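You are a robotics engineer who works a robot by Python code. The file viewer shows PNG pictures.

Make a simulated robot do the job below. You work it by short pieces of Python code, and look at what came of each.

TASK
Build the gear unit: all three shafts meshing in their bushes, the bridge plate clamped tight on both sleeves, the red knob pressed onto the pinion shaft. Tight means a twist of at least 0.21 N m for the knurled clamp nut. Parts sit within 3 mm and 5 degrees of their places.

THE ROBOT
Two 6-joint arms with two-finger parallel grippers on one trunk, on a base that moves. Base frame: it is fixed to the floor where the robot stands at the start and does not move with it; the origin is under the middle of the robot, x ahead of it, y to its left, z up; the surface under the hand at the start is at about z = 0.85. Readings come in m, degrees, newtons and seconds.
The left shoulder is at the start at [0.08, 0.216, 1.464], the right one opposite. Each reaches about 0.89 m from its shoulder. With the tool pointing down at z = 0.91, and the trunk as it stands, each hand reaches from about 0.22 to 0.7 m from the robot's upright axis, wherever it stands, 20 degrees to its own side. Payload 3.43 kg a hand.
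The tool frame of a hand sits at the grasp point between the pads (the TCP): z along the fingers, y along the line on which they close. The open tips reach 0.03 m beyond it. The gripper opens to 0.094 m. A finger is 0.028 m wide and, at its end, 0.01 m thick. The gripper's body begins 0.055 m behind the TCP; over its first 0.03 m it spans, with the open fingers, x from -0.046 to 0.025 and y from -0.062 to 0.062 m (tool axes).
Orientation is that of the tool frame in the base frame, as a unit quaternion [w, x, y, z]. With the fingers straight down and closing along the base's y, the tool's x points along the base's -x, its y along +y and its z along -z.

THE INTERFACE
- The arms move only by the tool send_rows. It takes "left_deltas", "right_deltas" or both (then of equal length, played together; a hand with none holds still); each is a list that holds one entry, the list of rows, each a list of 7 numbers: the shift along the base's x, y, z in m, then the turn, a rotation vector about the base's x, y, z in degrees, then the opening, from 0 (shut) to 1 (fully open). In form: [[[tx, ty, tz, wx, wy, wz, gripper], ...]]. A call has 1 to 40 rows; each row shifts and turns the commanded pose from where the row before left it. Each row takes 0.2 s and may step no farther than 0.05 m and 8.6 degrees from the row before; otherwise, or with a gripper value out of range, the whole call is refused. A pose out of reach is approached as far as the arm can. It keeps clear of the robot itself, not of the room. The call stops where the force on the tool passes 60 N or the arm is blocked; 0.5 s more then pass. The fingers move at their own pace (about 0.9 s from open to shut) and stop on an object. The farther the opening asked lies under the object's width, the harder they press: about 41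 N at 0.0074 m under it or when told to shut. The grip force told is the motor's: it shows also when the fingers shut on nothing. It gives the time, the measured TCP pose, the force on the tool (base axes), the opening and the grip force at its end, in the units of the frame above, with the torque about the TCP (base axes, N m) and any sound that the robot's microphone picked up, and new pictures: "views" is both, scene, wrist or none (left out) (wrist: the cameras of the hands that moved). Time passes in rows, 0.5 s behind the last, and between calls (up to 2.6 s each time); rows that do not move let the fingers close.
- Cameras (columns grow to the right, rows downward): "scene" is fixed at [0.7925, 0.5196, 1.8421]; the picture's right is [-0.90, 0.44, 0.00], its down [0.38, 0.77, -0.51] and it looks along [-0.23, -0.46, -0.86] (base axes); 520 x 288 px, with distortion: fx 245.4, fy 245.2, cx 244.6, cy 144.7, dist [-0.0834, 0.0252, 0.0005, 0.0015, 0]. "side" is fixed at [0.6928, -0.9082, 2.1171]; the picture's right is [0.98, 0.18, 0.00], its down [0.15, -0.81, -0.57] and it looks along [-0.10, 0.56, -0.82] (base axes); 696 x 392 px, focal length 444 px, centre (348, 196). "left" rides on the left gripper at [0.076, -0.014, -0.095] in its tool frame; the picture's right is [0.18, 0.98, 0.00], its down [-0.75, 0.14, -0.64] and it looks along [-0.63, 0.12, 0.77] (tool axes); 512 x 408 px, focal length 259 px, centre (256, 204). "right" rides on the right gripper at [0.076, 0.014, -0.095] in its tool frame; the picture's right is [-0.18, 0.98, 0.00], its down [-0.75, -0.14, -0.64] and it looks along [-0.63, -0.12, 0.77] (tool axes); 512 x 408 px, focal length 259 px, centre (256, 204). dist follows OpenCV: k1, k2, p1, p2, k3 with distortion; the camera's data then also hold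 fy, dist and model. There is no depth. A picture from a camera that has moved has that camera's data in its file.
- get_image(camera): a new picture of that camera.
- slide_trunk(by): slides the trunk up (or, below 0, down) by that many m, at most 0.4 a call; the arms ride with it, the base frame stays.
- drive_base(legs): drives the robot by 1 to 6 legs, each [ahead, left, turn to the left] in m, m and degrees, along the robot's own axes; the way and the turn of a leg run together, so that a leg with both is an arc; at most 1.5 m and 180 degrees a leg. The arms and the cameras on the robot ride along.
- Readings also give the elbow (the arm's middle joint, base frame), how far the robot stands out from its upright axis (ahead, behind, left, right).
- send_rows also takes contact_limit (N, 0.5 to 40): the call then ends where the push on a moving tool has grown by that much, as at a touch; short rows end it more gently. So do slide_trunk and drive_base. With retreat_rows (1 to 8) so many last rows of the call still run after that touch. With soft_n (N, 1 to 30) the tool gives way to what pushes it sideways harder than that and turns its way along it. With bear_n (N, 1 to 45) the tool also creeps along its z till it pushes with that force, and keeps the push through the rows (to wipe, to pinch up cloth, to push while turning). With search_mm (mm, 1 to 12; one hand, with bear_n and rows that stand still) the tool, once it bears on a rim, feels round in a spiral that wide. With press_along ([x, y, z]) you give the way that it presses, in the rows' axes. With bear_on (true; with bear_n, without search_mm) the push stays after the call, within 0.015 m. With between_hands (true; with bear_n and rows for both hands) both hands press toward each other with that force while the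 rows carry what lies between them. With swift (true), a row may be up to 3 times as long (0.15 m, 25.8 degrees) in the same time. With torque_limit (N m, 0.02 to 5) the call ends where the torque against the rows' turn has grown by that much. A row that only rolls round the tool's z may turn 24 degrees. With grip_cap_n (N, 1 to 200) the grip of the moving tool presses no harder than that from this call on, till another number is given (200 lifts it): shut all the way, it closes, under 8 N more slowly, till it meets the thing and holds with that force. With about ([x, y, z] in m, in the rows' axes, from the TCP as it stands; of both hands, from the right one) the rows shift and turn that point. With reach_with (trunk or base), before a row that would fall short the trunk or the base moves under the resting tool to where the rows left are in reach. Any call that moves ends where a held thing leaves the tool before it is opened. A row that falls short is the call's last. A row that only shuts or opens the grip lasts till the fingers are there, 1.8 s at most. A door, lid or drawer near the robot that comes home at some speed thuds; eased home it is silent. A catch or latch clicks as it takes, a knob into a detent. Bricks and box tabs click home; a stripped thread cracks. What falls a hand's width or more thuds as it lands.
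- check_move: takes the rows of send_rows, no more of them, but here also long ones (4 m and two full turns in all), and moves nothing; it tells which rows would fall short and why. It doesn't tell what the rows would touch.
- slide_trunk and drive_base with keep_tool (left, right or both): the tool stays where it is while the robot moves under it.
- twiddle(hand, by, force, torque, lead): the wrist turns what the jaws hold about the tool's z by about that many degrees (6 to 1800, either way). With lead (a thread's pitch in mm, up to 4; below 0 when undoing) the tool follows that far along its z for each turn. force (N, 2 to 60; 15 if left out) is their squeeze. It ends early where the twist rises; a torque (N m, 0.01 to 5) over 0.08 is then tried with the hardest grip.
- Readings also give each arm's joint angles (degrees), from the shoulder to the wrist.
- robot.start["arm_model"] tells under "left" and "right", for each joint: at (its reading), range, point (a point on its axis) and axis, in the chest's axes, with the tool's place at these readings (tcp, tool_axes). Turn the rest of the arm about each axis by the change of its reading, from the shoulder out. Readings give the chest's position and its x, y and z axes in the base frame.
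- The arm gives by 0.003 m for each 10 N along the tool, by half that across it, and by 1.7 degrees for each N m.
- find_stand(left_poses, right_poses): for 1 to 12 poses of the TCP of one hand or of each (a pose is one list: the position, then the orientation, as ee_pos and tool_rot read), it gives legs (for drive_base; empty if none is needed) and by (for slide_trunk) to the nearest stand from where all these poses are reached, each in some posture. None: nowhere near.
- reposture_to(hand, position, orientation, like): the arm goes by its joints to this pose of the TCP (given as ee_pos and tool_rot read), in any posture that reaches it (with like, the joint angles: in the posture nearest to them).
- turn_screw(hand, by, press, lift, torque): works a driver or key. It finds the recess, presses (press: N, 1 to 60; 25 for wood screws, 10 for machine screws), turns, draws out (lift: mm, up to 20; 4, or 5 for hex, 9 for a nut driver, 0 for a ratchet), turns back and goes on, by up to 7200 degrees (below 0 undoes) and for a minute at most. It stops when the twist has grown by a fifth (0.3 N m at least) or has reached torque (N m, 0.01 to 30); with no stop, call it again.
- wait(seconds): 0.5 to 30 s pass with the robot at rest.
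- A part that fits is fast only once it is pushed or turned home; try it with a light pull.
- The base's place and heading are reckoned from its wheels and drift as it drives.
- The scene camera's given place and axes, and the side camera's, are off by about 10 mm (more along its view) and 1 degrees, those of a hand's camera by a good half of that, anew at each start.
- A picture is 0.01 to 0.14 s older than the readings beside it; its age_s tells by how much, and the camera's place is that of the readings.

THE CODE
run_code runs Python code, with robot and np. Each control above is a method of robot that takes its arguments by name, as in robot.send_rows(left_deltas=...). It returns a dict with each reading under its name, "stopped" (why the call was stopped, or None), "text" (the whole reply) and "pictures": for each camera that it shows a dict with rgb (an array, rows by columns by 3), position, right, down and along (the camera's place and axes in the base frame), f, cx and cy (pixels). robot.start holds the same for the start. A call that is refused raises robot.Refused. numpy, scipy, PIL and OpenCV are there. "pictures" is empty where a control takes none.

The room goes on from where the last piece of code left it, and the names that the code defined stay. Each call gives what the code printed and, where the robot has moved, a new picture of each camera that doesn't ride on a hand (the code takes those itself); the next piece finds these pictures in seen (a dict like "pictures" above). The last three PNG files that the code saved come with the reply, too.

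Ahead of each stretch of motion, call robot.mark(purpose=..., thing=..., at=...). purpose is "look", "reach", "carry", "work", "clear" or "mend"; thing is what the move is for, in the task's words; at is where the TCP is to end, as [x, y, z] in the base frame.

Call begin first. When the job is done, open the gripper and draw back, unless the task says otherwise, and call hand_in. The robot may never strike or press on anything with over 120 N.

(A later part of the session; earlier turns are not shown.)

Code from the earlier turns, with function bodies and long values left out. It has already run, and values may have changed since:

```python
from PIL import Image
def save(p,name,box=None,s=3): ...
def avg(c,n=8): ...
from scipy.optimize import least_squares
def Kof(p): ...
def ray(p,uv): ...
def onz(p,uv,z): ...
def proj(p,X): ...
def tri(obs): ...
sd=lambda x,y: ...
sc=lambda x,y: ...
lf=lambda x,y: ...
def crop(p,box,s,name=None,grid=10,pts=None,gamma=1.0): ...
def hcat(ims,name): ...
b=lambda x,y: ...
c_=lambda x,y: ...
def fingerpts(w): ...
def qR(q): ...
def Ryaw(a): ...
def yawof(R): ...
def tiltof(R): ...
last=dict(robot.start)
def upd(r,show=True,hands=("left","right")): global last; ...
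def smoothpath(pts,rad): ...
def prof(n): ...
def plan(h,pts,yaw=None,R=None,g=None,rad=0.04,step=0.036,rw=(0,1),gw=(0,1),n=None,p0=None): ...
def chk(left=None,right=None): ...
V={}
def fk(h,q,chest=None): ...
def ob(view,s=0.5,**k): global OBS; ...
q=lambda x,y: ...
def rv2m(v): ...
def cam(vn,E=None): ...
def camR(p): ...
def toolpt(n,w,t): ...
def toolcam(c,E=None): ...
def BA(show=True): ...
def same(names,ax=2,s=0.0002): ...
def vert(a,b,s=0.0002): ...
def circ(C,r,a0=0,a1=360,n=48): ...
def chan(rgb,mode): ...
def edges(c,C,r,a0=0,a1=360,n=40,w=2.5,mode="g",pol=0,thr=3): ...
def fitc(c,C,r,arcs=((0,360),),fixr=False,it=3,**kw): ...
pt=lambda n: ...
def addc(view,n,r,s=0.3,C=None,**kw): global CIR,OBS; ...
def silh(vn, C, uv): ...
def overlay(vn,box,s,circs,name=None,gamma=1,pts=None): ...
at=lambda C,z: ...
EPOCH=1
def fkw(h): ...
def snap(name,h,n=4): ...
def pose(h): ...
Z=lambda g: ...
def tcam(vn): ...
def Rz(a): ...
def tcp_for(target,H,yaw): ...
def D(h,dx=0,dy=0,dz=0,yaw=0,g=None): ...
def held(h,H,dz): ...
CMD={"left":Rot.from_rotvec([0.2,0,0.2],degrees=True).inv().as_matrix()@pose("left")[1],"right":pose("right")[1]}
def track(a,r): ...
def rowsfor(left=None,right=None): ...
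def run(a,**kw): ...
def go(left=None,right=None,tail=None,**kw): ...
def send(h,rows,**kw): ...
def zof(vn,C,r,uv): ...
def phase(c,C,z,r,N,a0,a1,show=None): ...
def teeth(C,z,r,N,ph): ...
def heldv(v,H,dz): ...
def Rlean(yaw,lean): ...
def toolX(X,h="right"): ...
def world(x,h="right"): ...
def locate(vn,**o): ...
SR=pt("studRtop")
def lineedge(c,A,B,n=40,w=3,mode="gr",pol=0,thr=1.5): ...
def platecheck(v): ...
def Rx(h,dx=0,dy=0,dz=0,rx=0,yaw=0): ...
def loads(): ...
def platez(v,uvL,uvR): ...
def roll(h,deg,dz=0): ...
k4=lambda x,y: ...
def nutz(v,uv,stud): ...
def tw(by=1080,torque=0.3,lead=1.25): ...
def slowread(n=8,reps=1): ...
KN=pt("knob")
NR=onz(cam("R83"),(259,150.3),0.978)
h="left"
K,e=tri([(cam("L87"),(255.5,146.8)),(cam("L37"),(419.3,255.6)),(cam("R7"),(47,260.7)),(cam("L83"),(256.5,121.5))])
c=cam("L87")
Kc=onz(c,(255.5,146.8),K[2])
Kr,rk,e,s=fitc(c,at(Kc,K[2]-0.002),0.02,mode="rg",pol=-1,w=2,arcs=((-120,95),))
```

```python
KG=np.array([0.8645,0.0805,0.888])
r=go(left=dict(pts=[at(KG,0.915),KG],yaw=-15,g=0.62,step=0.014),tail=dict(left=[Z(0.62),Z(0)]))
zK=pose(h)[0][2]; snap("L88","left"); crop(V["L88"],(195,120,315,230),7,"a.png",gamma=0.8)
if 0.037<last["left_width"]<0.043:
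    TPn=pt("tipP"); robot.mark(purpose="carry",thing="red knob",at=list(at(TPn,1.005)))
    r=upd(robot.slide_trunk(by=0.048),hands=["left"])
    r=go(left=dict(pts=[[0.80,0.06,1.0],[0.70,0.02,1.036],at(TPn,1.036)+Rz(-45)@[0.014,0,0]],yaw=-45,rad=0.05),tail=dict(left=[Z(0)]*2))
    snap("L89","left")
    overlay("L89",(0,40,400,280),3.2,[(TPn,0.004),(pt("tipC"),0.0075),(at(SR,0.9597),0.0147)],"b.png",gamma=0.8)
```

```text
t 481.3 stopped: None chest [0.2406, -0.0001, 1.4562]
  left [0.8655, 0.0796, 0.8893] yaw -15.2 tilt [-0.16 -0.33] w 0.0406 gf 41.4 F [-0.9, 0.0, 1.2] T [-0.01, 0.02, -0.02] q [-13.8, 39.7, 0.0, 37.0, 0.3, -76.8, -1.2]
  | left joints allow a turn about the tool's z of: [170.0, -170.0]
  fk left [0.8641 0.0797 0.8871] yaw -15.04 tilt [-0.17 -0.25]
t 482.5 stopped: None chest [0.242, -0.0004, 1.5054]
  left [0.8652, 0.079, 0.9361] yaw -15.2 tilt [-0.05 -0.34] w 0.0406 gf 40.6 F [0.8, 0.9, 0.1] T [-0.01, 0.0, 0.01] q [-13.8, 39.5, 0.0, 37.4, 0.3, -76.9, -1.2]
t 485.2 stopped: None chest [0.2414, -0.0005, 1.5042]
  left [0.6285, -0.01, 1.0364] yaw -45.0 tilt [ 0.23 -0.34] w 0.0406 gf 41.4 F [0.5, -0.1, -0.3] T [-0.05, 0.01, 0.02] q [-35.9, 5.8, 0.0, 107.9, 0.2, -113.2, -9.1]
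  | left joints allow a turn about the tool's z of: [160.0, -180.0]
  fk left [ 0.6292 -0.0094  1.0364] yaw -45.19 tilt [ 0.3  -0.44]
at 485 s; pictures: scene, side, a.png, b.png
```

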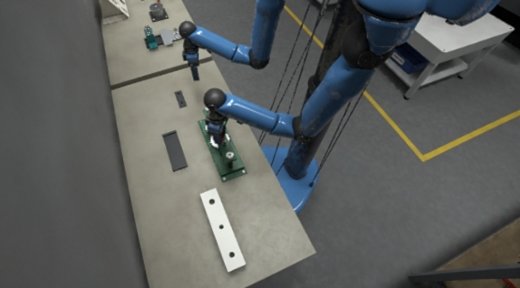

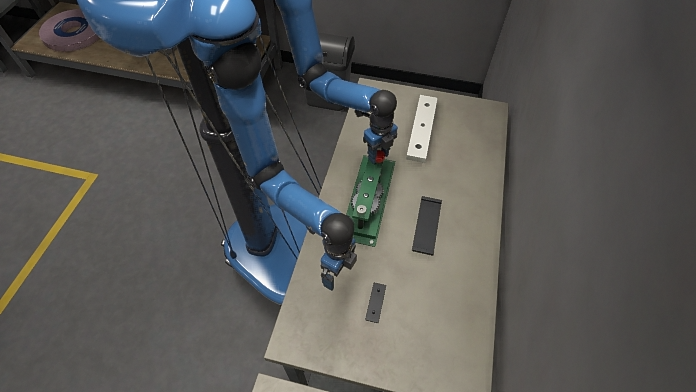

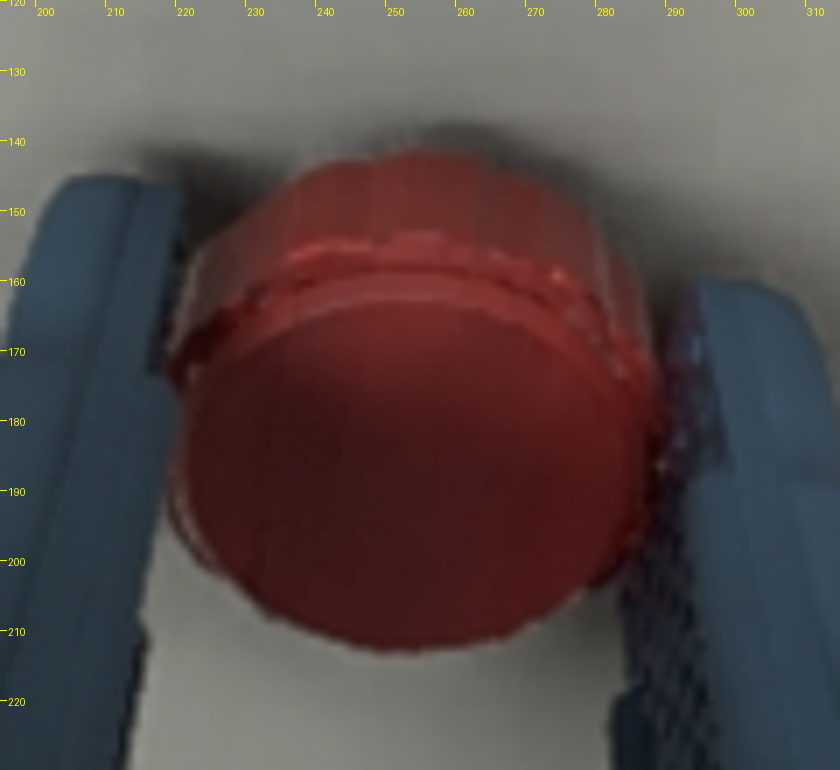

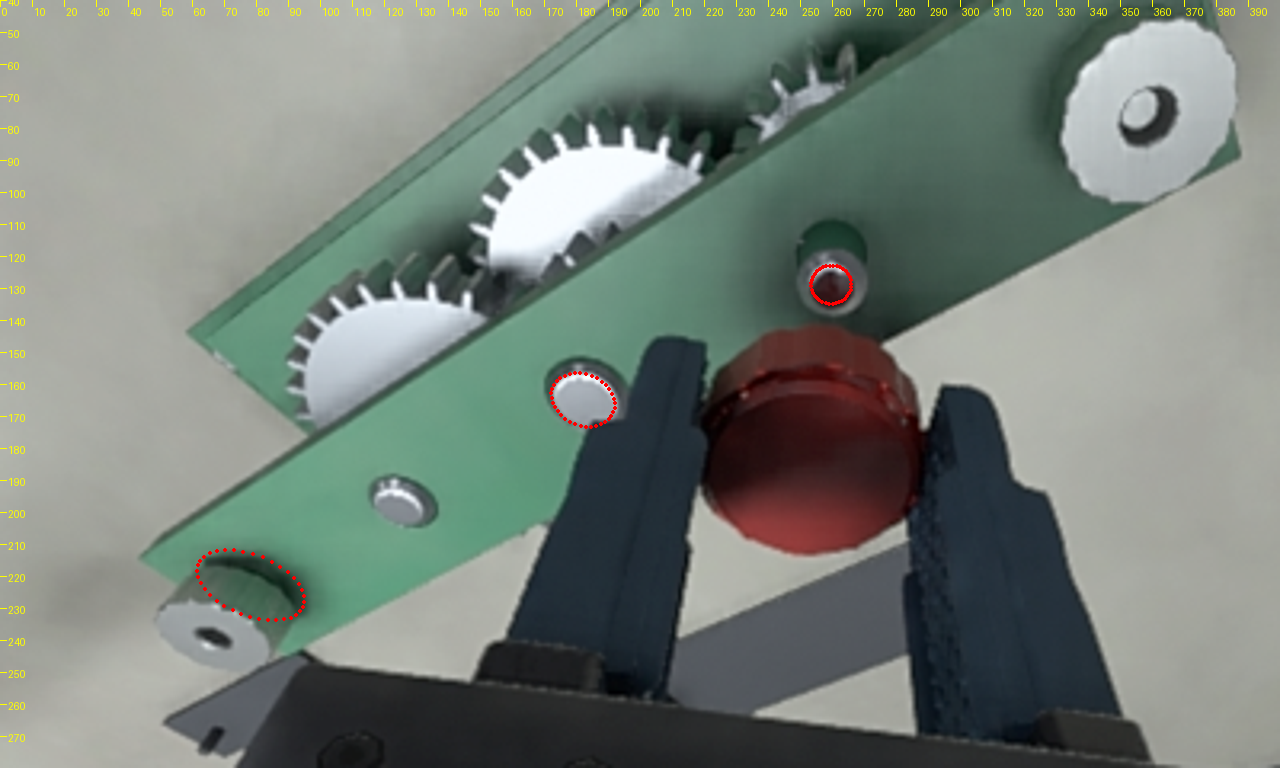

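```python
print(pose("left"))
print(onz(cam("L89"),(259.5,129),0.9793), pt("tipP"))
print(onz(tcam("L89"),(254,187.5),0.8705-zK))
crop(V["L89"],(150,60,360,300),4,"a.png")
```

```text
(array([ 0.6292, -0.0094,  1.0364]), array([[-0.7048,  0.7094,  0.0053],
       [ 0.7094,  0.7048, -0.0076],
       [-0.0091, -0.0016, -1.    ]]))
[0.6184 0.002  0.9793] [0.6185 0.0021 0.9793]
[ 0.0002  0.0004 -0.0166]
at 485 s; pictures: a.png
```

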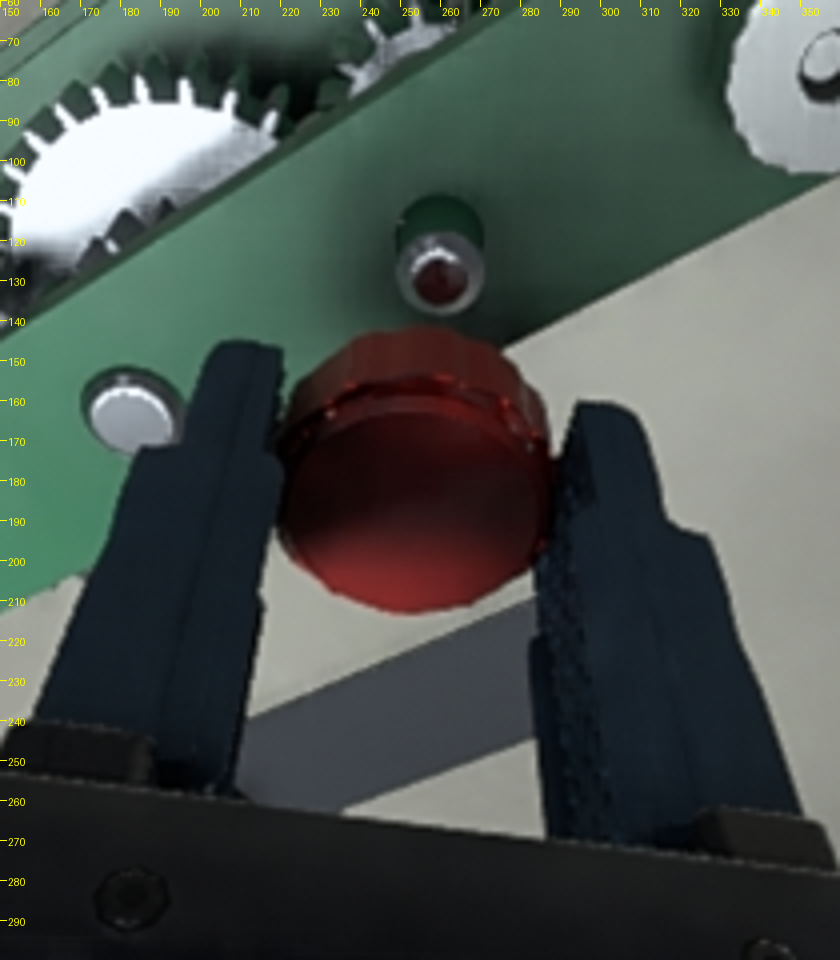

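```python
tc=tcam("L89")
zt=0.8705-zK
for r0 in (0.016,0.017,0.018):
    try:
        C,r,e,s=fitc(tc,[0.0002,0.0004,zt],r0,arcs=((120,240),))
        print(r0,C,r,s,len(e))
    except Exception as ex: print(ex)
p=np.vstack([proj(tc,circ(np.array([0.0002,0.0004,zt]),0.0175,n=48)),proj(tc,circ(np.array([0.0002,0.0004,zt-0.0025]),0.020,n=48)),proj(tc,circ(np.array([0.0002,0.0004,zt-0.0145]),0.020,n=48))])
crop(V["L89"],(205,130,305,225),9,"a.png",gamma=0.6,pts=p)
overlay("L89",(240,100,280,145),18,[(pt("tipP"),0.005),(pt("tipP")-[0,0,0.002],0.007),(at(pt("tipP"),0.9597),0.0075)],"b.png",gamma=0.7)
crop(V["L88"],(205,130,305,225),9,"c.png",gamma=0.6,pts=p)
```

```text
0.016 [ 0.0027  0.0003 -0.0166] 0.01796775273449422 5.7980633293840245e-05 9
0.017 [ 0.0033 -0.0012 -0.0166] 0.021090553473942935 0.00028252621069025237 10
0.018 [ 0.0033 -0.0013 -0.0166] 0.021170989220448338 0.000195375536613943 10
at 485 s; pictures: a.png, b.png, c.png
```

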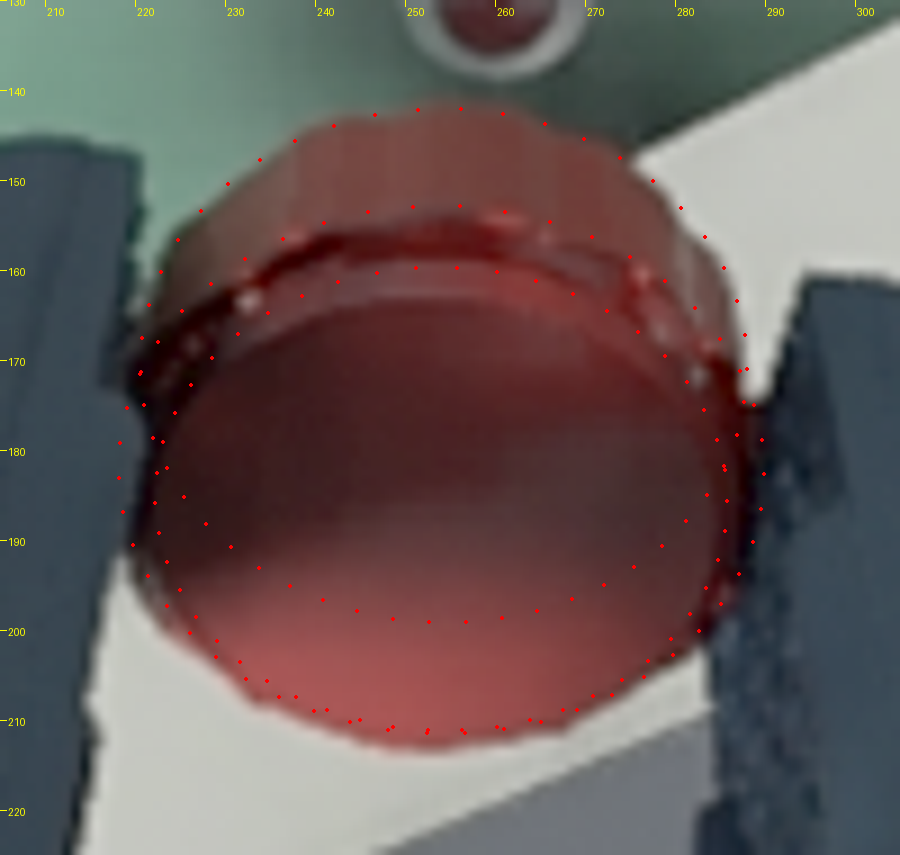

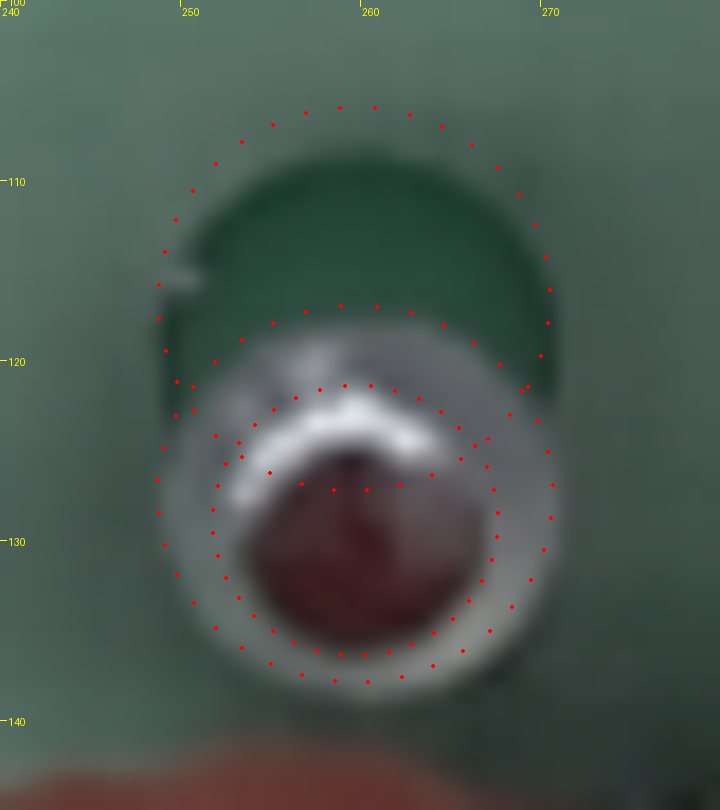

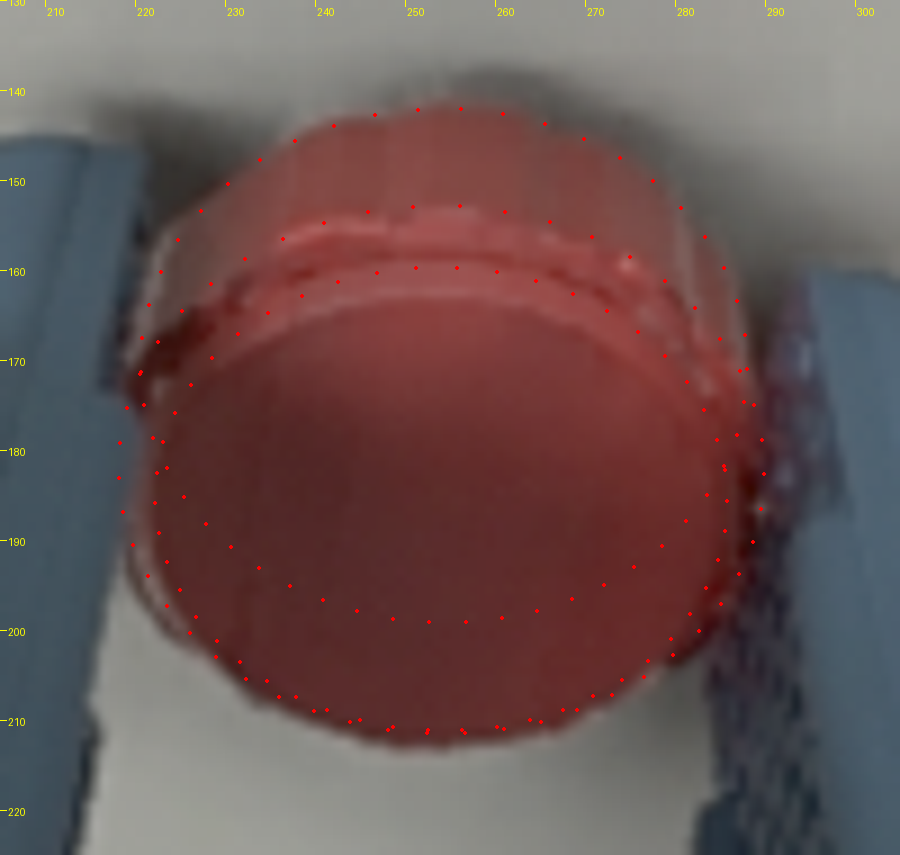

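```python
print(KN,Kc,Kr,KG)
ims=[]
for n in("L83","L87","L88"):
    c=cam(n); uv=proj(c,np.array([[KG[0],KG[1],0.865]]))[0]
    w=55 if n!="L83" else 40
    box=(int(uv[0]-w),int(uv[1]-w),int(uv[0]+w),int(uv[1]+w))
    ims.append(crop(V[n],box,900/(2*w),f"{n}.png",gamma=0.7)); print(n,uv,V[n]["fk"][0],c["position"])
```

```text
[0.8663 0.078  0.8664] [0.8639 0.08   0.8713] [0.8647 0.0807 0.8693] [0.8645 0.0805 0.888 ]
L83 [257.879 116.648] [0.8675 0.0784 0.9748] [0.7834 0.088  1.0736]
L87 [256.4611 143.2675] [0.866  0.0792 0.9305] [0.782  0.0889 1.0293]
L88 [255.0683 181.8666] [0.8641 0.0797 0.8871] [0.7803 0.0887 0.9862]
at 485 s; pictures: L83.png, L87.png, L88.png
```

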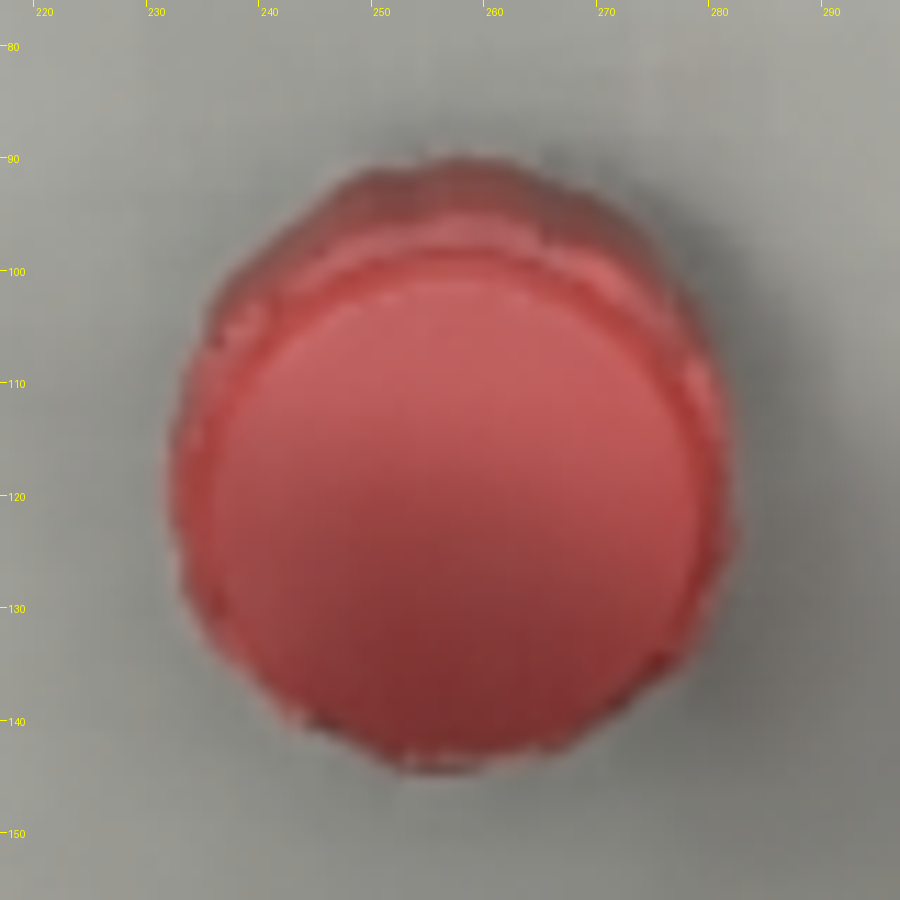

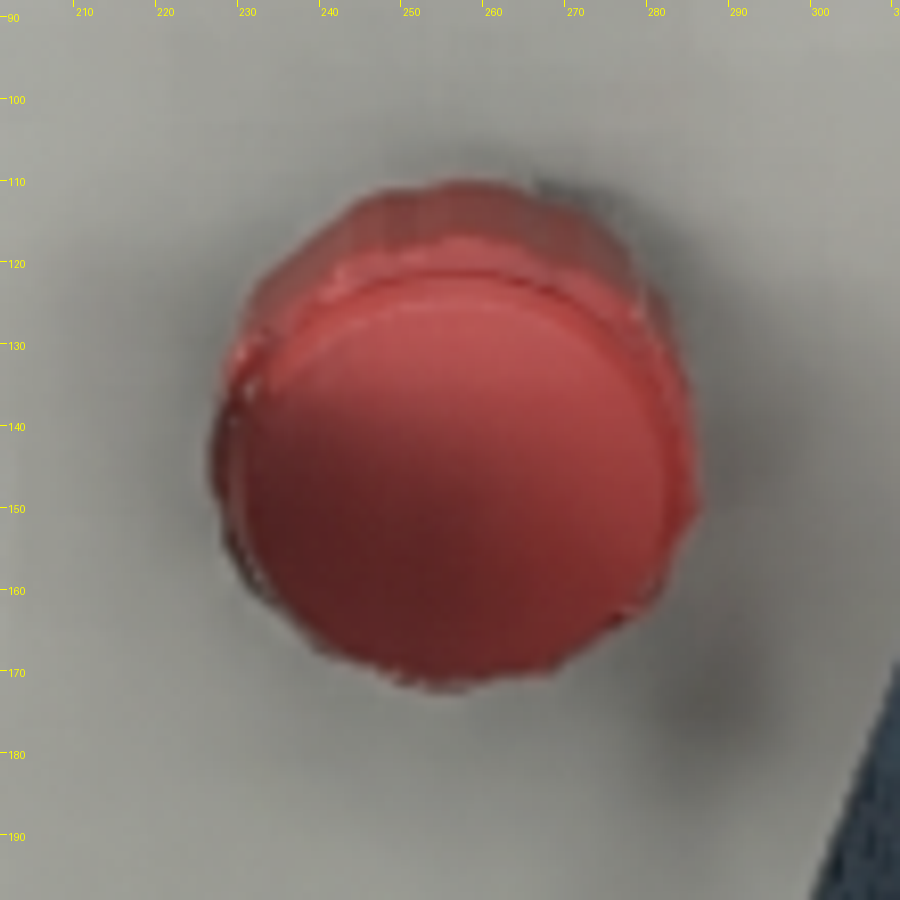

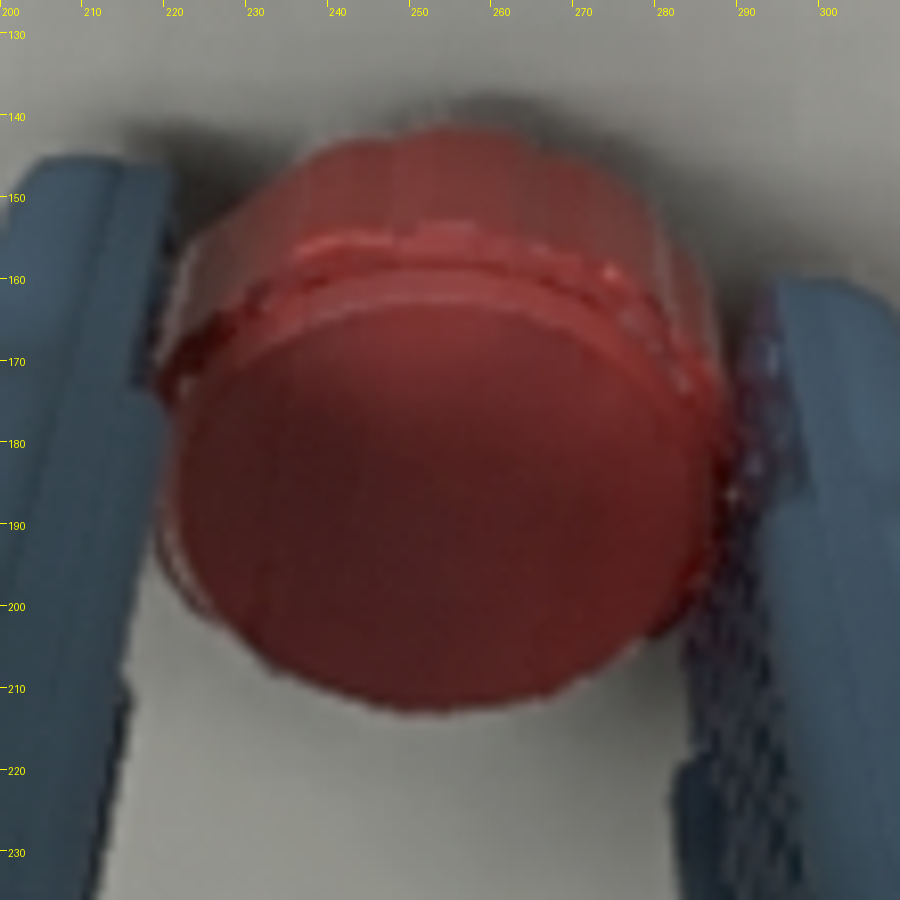

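```python
obs={"L83":(100.5,143.3,235.7,279.0),"L87":(124.3,171.0,231.0,282.0),"L88":(163.0,212.8,222.0,285.5)}
def ext(c,C,r):
    p=proj(c,circ(np.array(C),r,n=360)); return np.array([p[:,1].min(),p[:,1].max(),p[:,0].min(),p[:,0].max()])
def f(x):
    o=[]
    for n,v in obs.items():
        C=[x[0],x[4] if n=="L88" else x[1],x[2]]
        o+=list(ext(cam(n),C,x[3])-v)
    return o
s=least_squares(f,[0.8645,0.08,0.871,0.017,0.08],x_scale=1e-3); print(s.x,np.round(s.fun,2))
for z in (0.870,0.871,0.872,0.873,0.874):
    s2=least_squares(lambda x:f([x[0],x[1],z,x[2],x[3]]),[0.8645,0.08,0.017,0.08],x_scale=1e-3)
    s3=least_squares(lambda x:ext(tcam("L89"),[x[0],x[1],z-zK],x[2])-obs["L88"],[0,0,0.017],x_scale=1e-3)
    print(z,s2.x,np.round(np.std(s2.fun),2),"in hand",s3.x)
print(V["L88"]["fk"])
```

```text
[0.8688 0.08   0.8665 0.018  0.0794] [-0.31 -0.82  0.19  0.48  0.88  0.71 -0.55  0.03 -0.63  0.14  0.39 -0.42]
0.87 [0.8668 0.0802 0.0176 0.0797] 0.69 in hand [0.0023 0.0006 0.0175]
0.871 [0.8662 0.0802 0.0174 0.0797] 0.78 in hand [0.0015 0.0005 0.0174]
0.872 [0.8656 0.0803 0.0173 0.0798] 0.88 in hand [0.0008 0.0004 0.0172]
0.873 [0.865  0.0803 0.0172 0.0799] 0.99 in hand [0.     0.0002 0.0171]
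0.874 [0.8644 0.0804 0.0171 0.0799] 1.1 in hand [-0.0007  0.0001  0.0169]
(array([0.8641, 0.0797, 0.8871]), array([[-0.9657,  0.2595, -0.0029],
       [ 0.2595,  0.9657, -0.0044],
       [ 0.0017, -0.005 , -1.    ]]))
at 485 s; pictures: none, as the robot has not moved
```

```python
out=[]
for n in V:
    v=V[n]
    if v.get("cam") in("left","right") and v["epoch"]==EPOCH:
        c=cam(n); X=np.array([0.8655,0.0802,0.865]); d=(X-c["position"])@c["along"]
        if d<0.05: continue
        uv=proj(c,X[None])[0]
        if 15<uv[0]<497 and 15<uv[1]<393:
            px=v["rgb"][int(uv[1]),int(uv[0])].astype(float)
            if px[0]>1.4*px[1] and px[0]>50: out.append(n); print(n,np.round(uv,1),round(float(d),3),np.round(c["position"],3),px)
```

```text
L2 [124.6  23.4] 0.233 [0.82  0.194 1.148] [201.  85.  84.]
L3 [41.9 25.7] 0.132 [0.83  0.186 1.023] [199.  67.  65.]
R7 [ 52.1 256.6] 0.273 [ 0.6   -0.073  1.038] [192.  51.  46.]
R8 [ 38.7 266.1] 0.259 [ 0.598 -0.072  1.02 ] [187.  51.  45.]
R9 [ 35.5 270.2] 0.256 [ 0.598 -0.072  1.015] [192.  52.  46.]
R10 [ 25. 283.] 0.244 [ 0.599 -0.071  1.001] [221. 112. 107.]
R11 [ 44. 259.] 0.268 [ 0.595 -0.07   1.03 ] [191.  51.  44.]
L12 [437.7 285.2] 0.312 [ 0.534 -0.035  1.042] [187.  59.  56.]
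L13 [449.6 298.1] 0.295 [ 0.537 -0.038  1.024] [182.  66.  65.]
L14 [449.3 298.1] 0.295 [ 0.537 -0.037  1.023] [183.  69.  68.]
L15 [449.4 298.4] 0.296 [ 0.535 -0.038  1.022] [183.  55.  52.]
L16 [455.  309.8] 0.287 [ 0.534 -0.037  1.011] [183.  75.  74.]
L17 [443.  289.3] 0.307 [ 0.534 -0.038  1.036] [183.  68.  66.]
L25 [171.7 233.5] 0.269 [0.675 0.182 1.051] [170.  56.  56.]
L26 [182.7 201.7] 0.307 [0.678 0.183 1.101] [180.  52.  50.]
L30 [ 48.7 162.9] 0.277 [0.682 0.273 1.103] [201.  56.  52.]
L34 [260.9 265.8] 0.414 [ 0.538 -0.017  1.119] [172.  62.  59.]
L37 [418.9 251.3] 0.391 [ 0.528 -0.12   1.118] [179.  47.  43.]
L38 [442.3 286.3] 0.344 [ 0.53  -0.122  1.059] [201.  84.  83.]
L39 [418.6 251.9] 0.39 [ 0.528 -0.119  1.118] [178.  47.  44.]
R47 [450.7 174.9] 0.421 [ 0.509 -0.183  1.153] [193.  61.  55.]
R48 [492.3 232.4] 0.35 [ 0.511 -0.183  1.042] [239. 127. 123.]
R49 [467.5 199.3] 0.388 [ 0.509 -0.182  1.101] [193.  58.  52.]
L73 [331.2 240.9] 0.391 [0.551 0.099 1.129] [178.  61.  58.]
L74 [333.6 252.3] 0.38 [0.547 0.1   1.111] [109.  40.  42.]
L77 [446.6 203.1] 0.297 [0.584 0.138 1.096] [189.  53.  50.]
L78 [450.  200.4] 0.295 [0.585 0.14  1.097] [196.  55.  52.]
L79 [461.  192.1] 0.285 [0.59  0.141 1.095] [190.  53.  49.]
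L80 [467.2 185.6] 0.279 [0.594 0.142 1.095] [195.  54.  52.]
L82 [495.6 114.1] 0.262 [0.615 0.149 1.127] [195.  57.  53.]
L83 [257.6 117.9] 0.213 [0.783 0.088 1.074] [144.  48.  46.]
R86 [487.  230.1] 0.369 [ 0.533 -0.179  1.126] [146.  35.  30.]
L87 [256.1 144.6] 0.18 [0.782 0.089 1.029] [91. 27. 26.]
at 485 s; pictures: none, as the robot has not moved
```

```python
def kmodel(C,zt): 
    return [(np.array([C[0],C[1],zt]),0.0174)]
ims=[]
for n in("L25","L77","L74","R10","L16","L82"):
    c=cam(n); uv=proj(c,np.array([[0.8655,0.0802,0.862]]))[0]
    w=30
    box=(int(uv[0]-w),int(uv[1]-w),int(uv[0]+w),int(uv[1]+w))
    ims.append(overlay(n,box,7,kmodel((0.8656,0.0803),0.872)+[(np.array([0.8656,0.0803,0.849]),0.012)],gamma=0.8))
W=Image.new("RGB",(420*3,840))
for i,im in enumerate(ims): W.paste(im,((i%3)*420,(i//3)*420))
W.save("a.png")
```

```text
at 485 s; pictures: a.png
```

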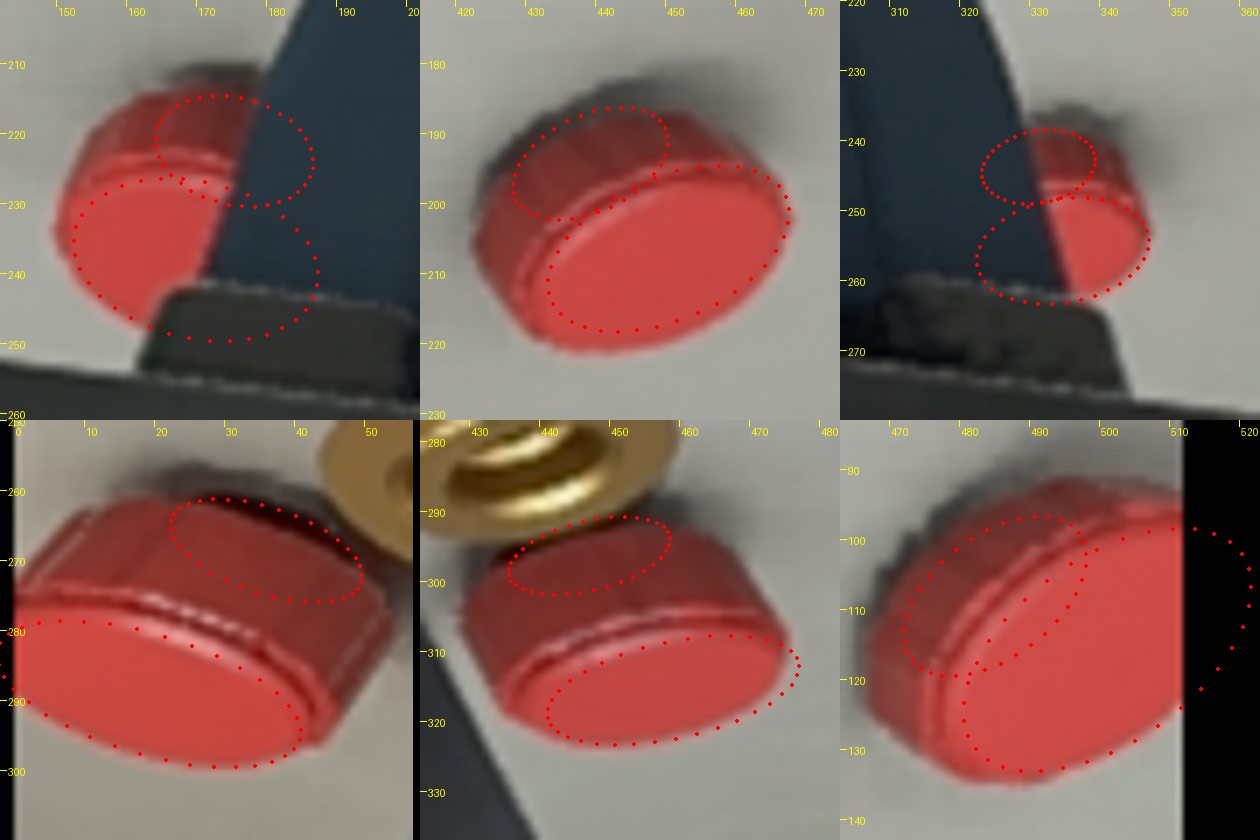

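```python
c=cam("L89")
T=onz(c,(259.9,130.5),0.9793); print("tip",T,pt("tipP"))
print("tipC model px",proj(c,pt("tipC")[None]),"studL",proj(c,pt("studLtop")[None]))
a=overlay("L89",(240,100,280,145),12,[(T,0.0045),(T-[0,0,0.0033],0.007),(at(T,0.9597),0.007)],gamma=0.7)
b=overlay("L89",(160,143,200,188),12,[(pt("tipC"),0.006),(at(pt("tipC"),0.9597),0.0075)],gamma=1)
d=overlay("L89",(335,55,375,100),12,[(pt("studLtop"),0.004)],gamma=1)
W=Image.new("RGB",(480*3,540))
for i,im in enumerate((a,b,d)): W.paste(im,(i*480,0))
W.save("a.png")
print(last["left_ee_pos"],last["left_tool_rot"],last["left_wrist_force"],last["left_wrist_torque"],CMD["left"])
```

```text
tip [0.6194 0.0016 0.9793] [0.6185 0.0021 0.9793]
tipC model px [[182.2503 165.177 ]] studL [[355.1226  72.9621]]
[0.6285, -0.01, 1.0364] [0.003, 0.383, 0.924, -0.002] [0.5, -0.1, -0.3] [-0.05, 0.01, 0.02] [[-0.7065  0.7077  0.0013]
 [ 0.7077  0.7065 -0.0019]
 [-0.0023 -0.0004 -1.    ]]
at 485 s; pictures: a.png
```

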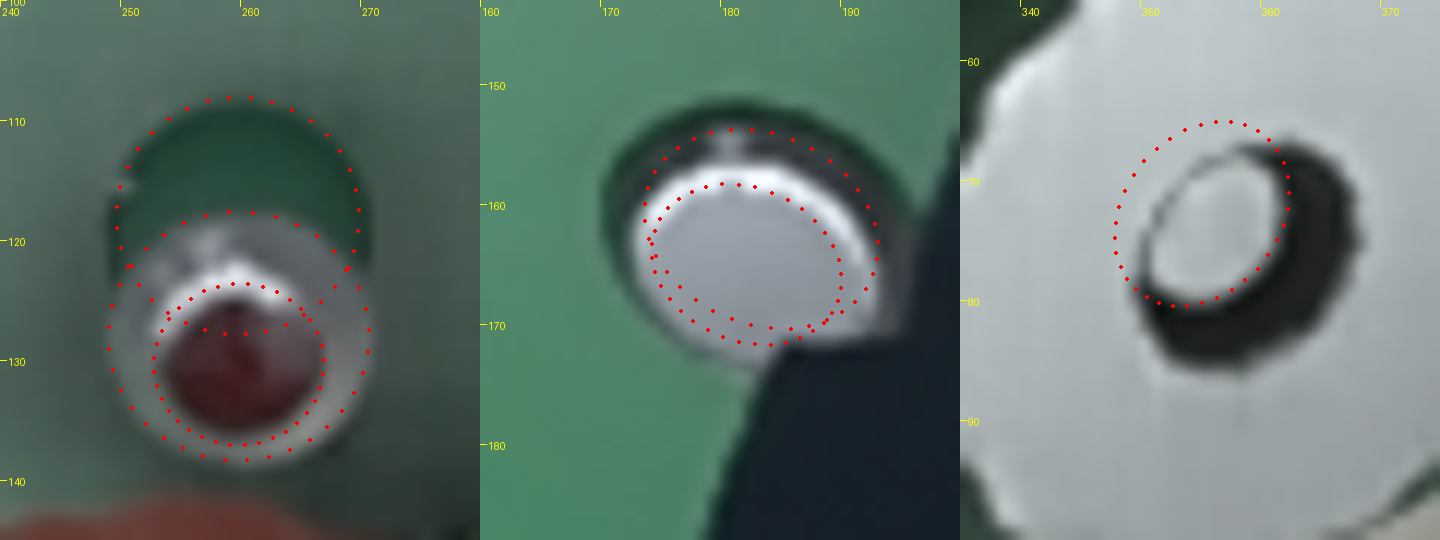

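```python
h="left"; HK=(0.0010,0.0003)
b=held(h,HK,-0.038); print("knob bottom",b)
d=T+[0,0,0.0025]-b; print(d)
p0=pose(h)[0]
robot.mark(purpose="carry",thing="red knob",at=[float(v) for v in p0+d])
rows=[D(h,d[0]*a,d[1]*a,d[2]*z) for a,z in((0.3,0.1),(0.4,0.25),(0.25,0.35),(0.05,0.3))]
r=send(h,rows,contact_limit=4)
print(pose(h)[0],"knob bottom",held(h,HK,-0.038),"tip",T)
snap("L90","left")
overlay("L90",(140,40,400,260),4,[(pt("tipC"),0.006),(pt("studLtop"),0.004),(at(T,0.9597),0.007)],"a.png",gamma=0.8)
```

```text
knob bottom [ 0.6303 -0.0102  0.9984]
[-0.011   0.0118 -0.0166]
t 486.6 stopped: None chest [0.2413, -0.0003, 1.5042]
  left [0.6164, 0.0026, 1.0199] yaw -45.0 tilt [ 0.23 -0.34] w 0.0406 gf 41.1 F [0.2, 0.3, -0.8] T [0.0, 0.01, -0.05] q [-35.4, 2.4, 0.0, 108.7, 0.2, -110.7, -9.5]
  | left joints allow a turn about the tool's z of: [160.0, -180.0]
  fk left [0.6167 0.0037 1.0187] yaw -45.08 tilt [ 0.22 -0.38]
[0.6167 0.0037 1.0187] knob bottom [0.6177 0.0029 0.9807] tip [0.6194 0.0016 0.9793]
at 487 s; pictures: scene, side, a.png
```

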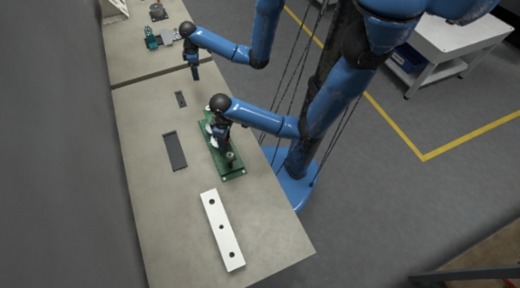

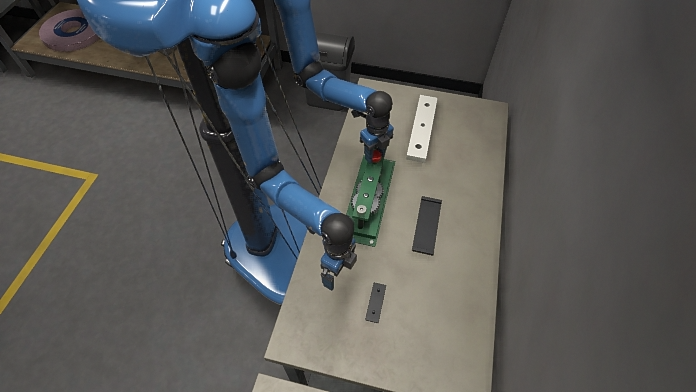

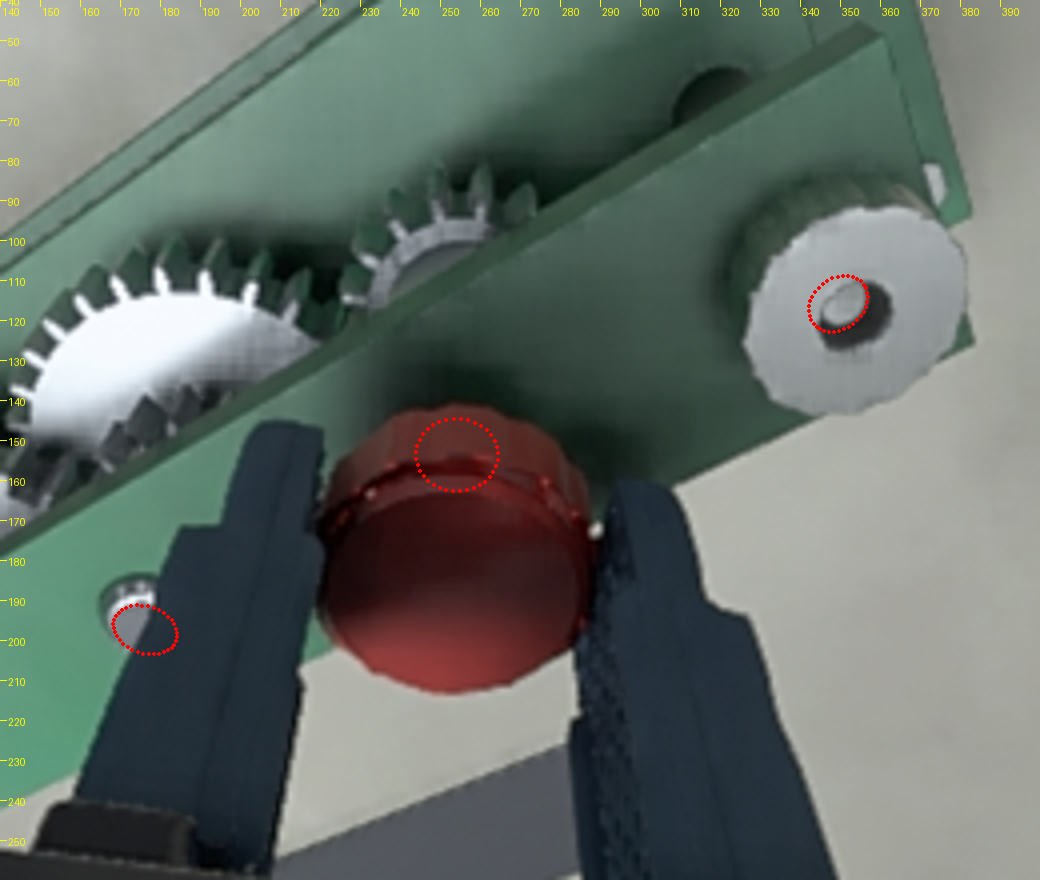

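```python
res={}
for n in("L89","L90"):
    c=cam(n)
    # nut top: bright disc
    Cn=at(pt("studLtop"),0.9797)
    C,r_,e,s=fitc(c,Cn,0.017,arcs=((0,360),))
    C2,r2,e2,s2=fitc(c,at(pt("studLtop"),0.9797),0.005,arcs=((0,360),))
    print(n,C,r_,s,len(e),C2,r2,s2); res[n]=(C,e,e2)
a=crop(V["L89"],(320,40,400,120),8,pts=np.vstack(res["L89"][1:]))
b=crop(V["L90"],(315,78,395,158),8,pts=np.vstack(res["L90"][1:]))
W=Image.new("RGB",(1280,640)); W.paste(a,(0,0)); W.paste(b,(640,0)); W.save("a.png")
a=crop(V["L89"],(160,143,200,183),14); b=crop(V["L90"],(155,175,195,215),14)
W=Image.new("RGB",(1120,560)); W.paste(a,(0,0)); W.paste(b,(560,0)); W.save("b.png")
```

```text
L89 [0.6217 0.0636 0.9797] 0.01623906254149564 0.0006303108800292255 35 [0.6238 0.0644 0.9797] 0.004925460155197041 0.00010904896502117715
L90 [0.6215 0.0641 0.9797] 0.016170990962764028 0.000514691377132824 23 [0.623  0.065  0.9797] 0.0049156724696806054 0.00014976471748697279
at 487 s; pictures: a.png, b.png
```

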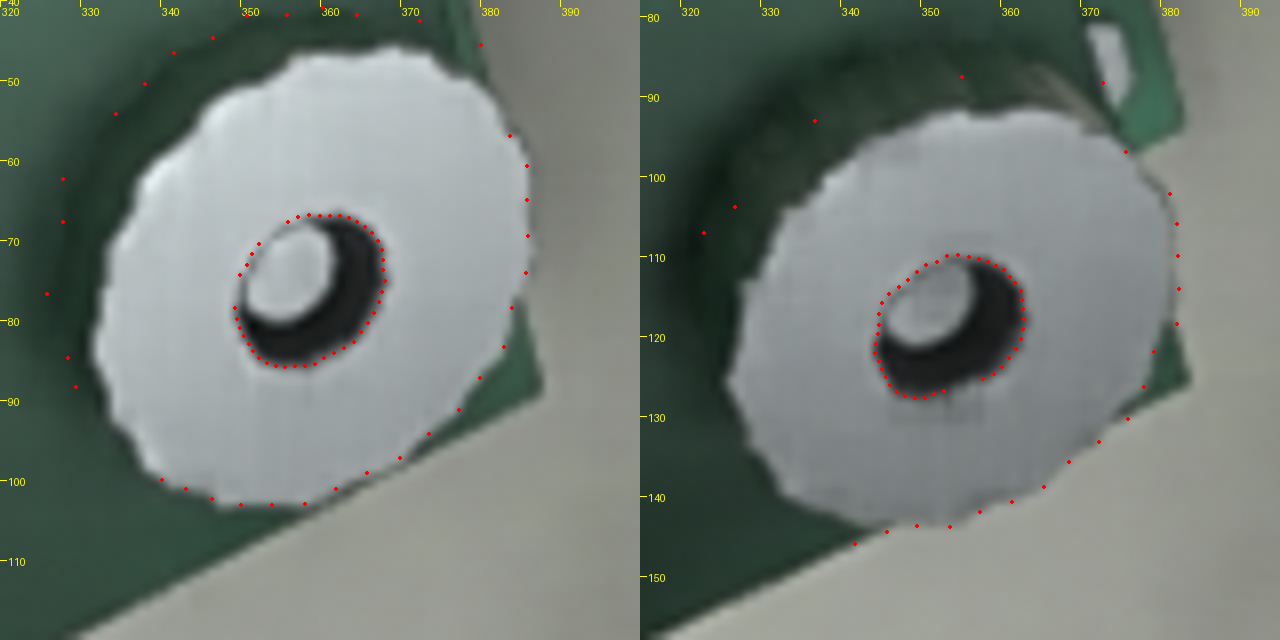

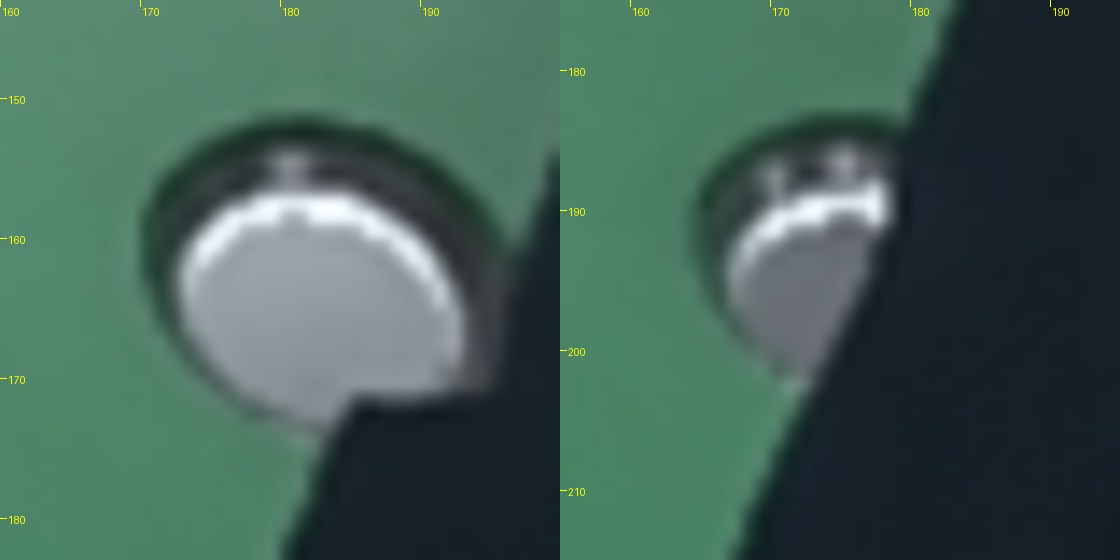

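```python
robot.mark(purpose="carry",thing="red knob",at=[0.618,0.0028,1.015])
r=send(h,[D(h,0.0011,-0.0008,0)]+[D(h)]*6,bear_n=5)
print(pose(h)[0],"knob bottom",held(h,HK,-0.038))
snap("L91","left")
overlay("L91",(140,40,400,260),4,[(pt("tipC"),0.006),(pt("studLtop"),0.004),(at(T,0.9597),0.007)],"a.png",gamma=0.8)
```

```text
t 488.4 stopped: None chest [0.2413, -0.0004, 1.5042]
  left [0.6186, 0.0029, 1.0063] yaw -45.0 tilt [ 0.23 -0.34] w 0.0406 gf 41.2 F [-0.3, 0.6, 0.5] T [0.03, 0.0, 0.01] q [-35.3, 2.2, 0.0, 106.7, 0.2, -108.6, -9.6]
  | left joints allow a turn about the tool's z of: [160.0, -180.0]
  fk left [0.618  0.0034 1.0066] yaw -45.07 tilt [ 0.14 -0.33]
[0.618  0.0034 1.0066] knob bottom [0.619  0.0027 0.9686]
at 488 s; pictures: scene, side, a.png
```

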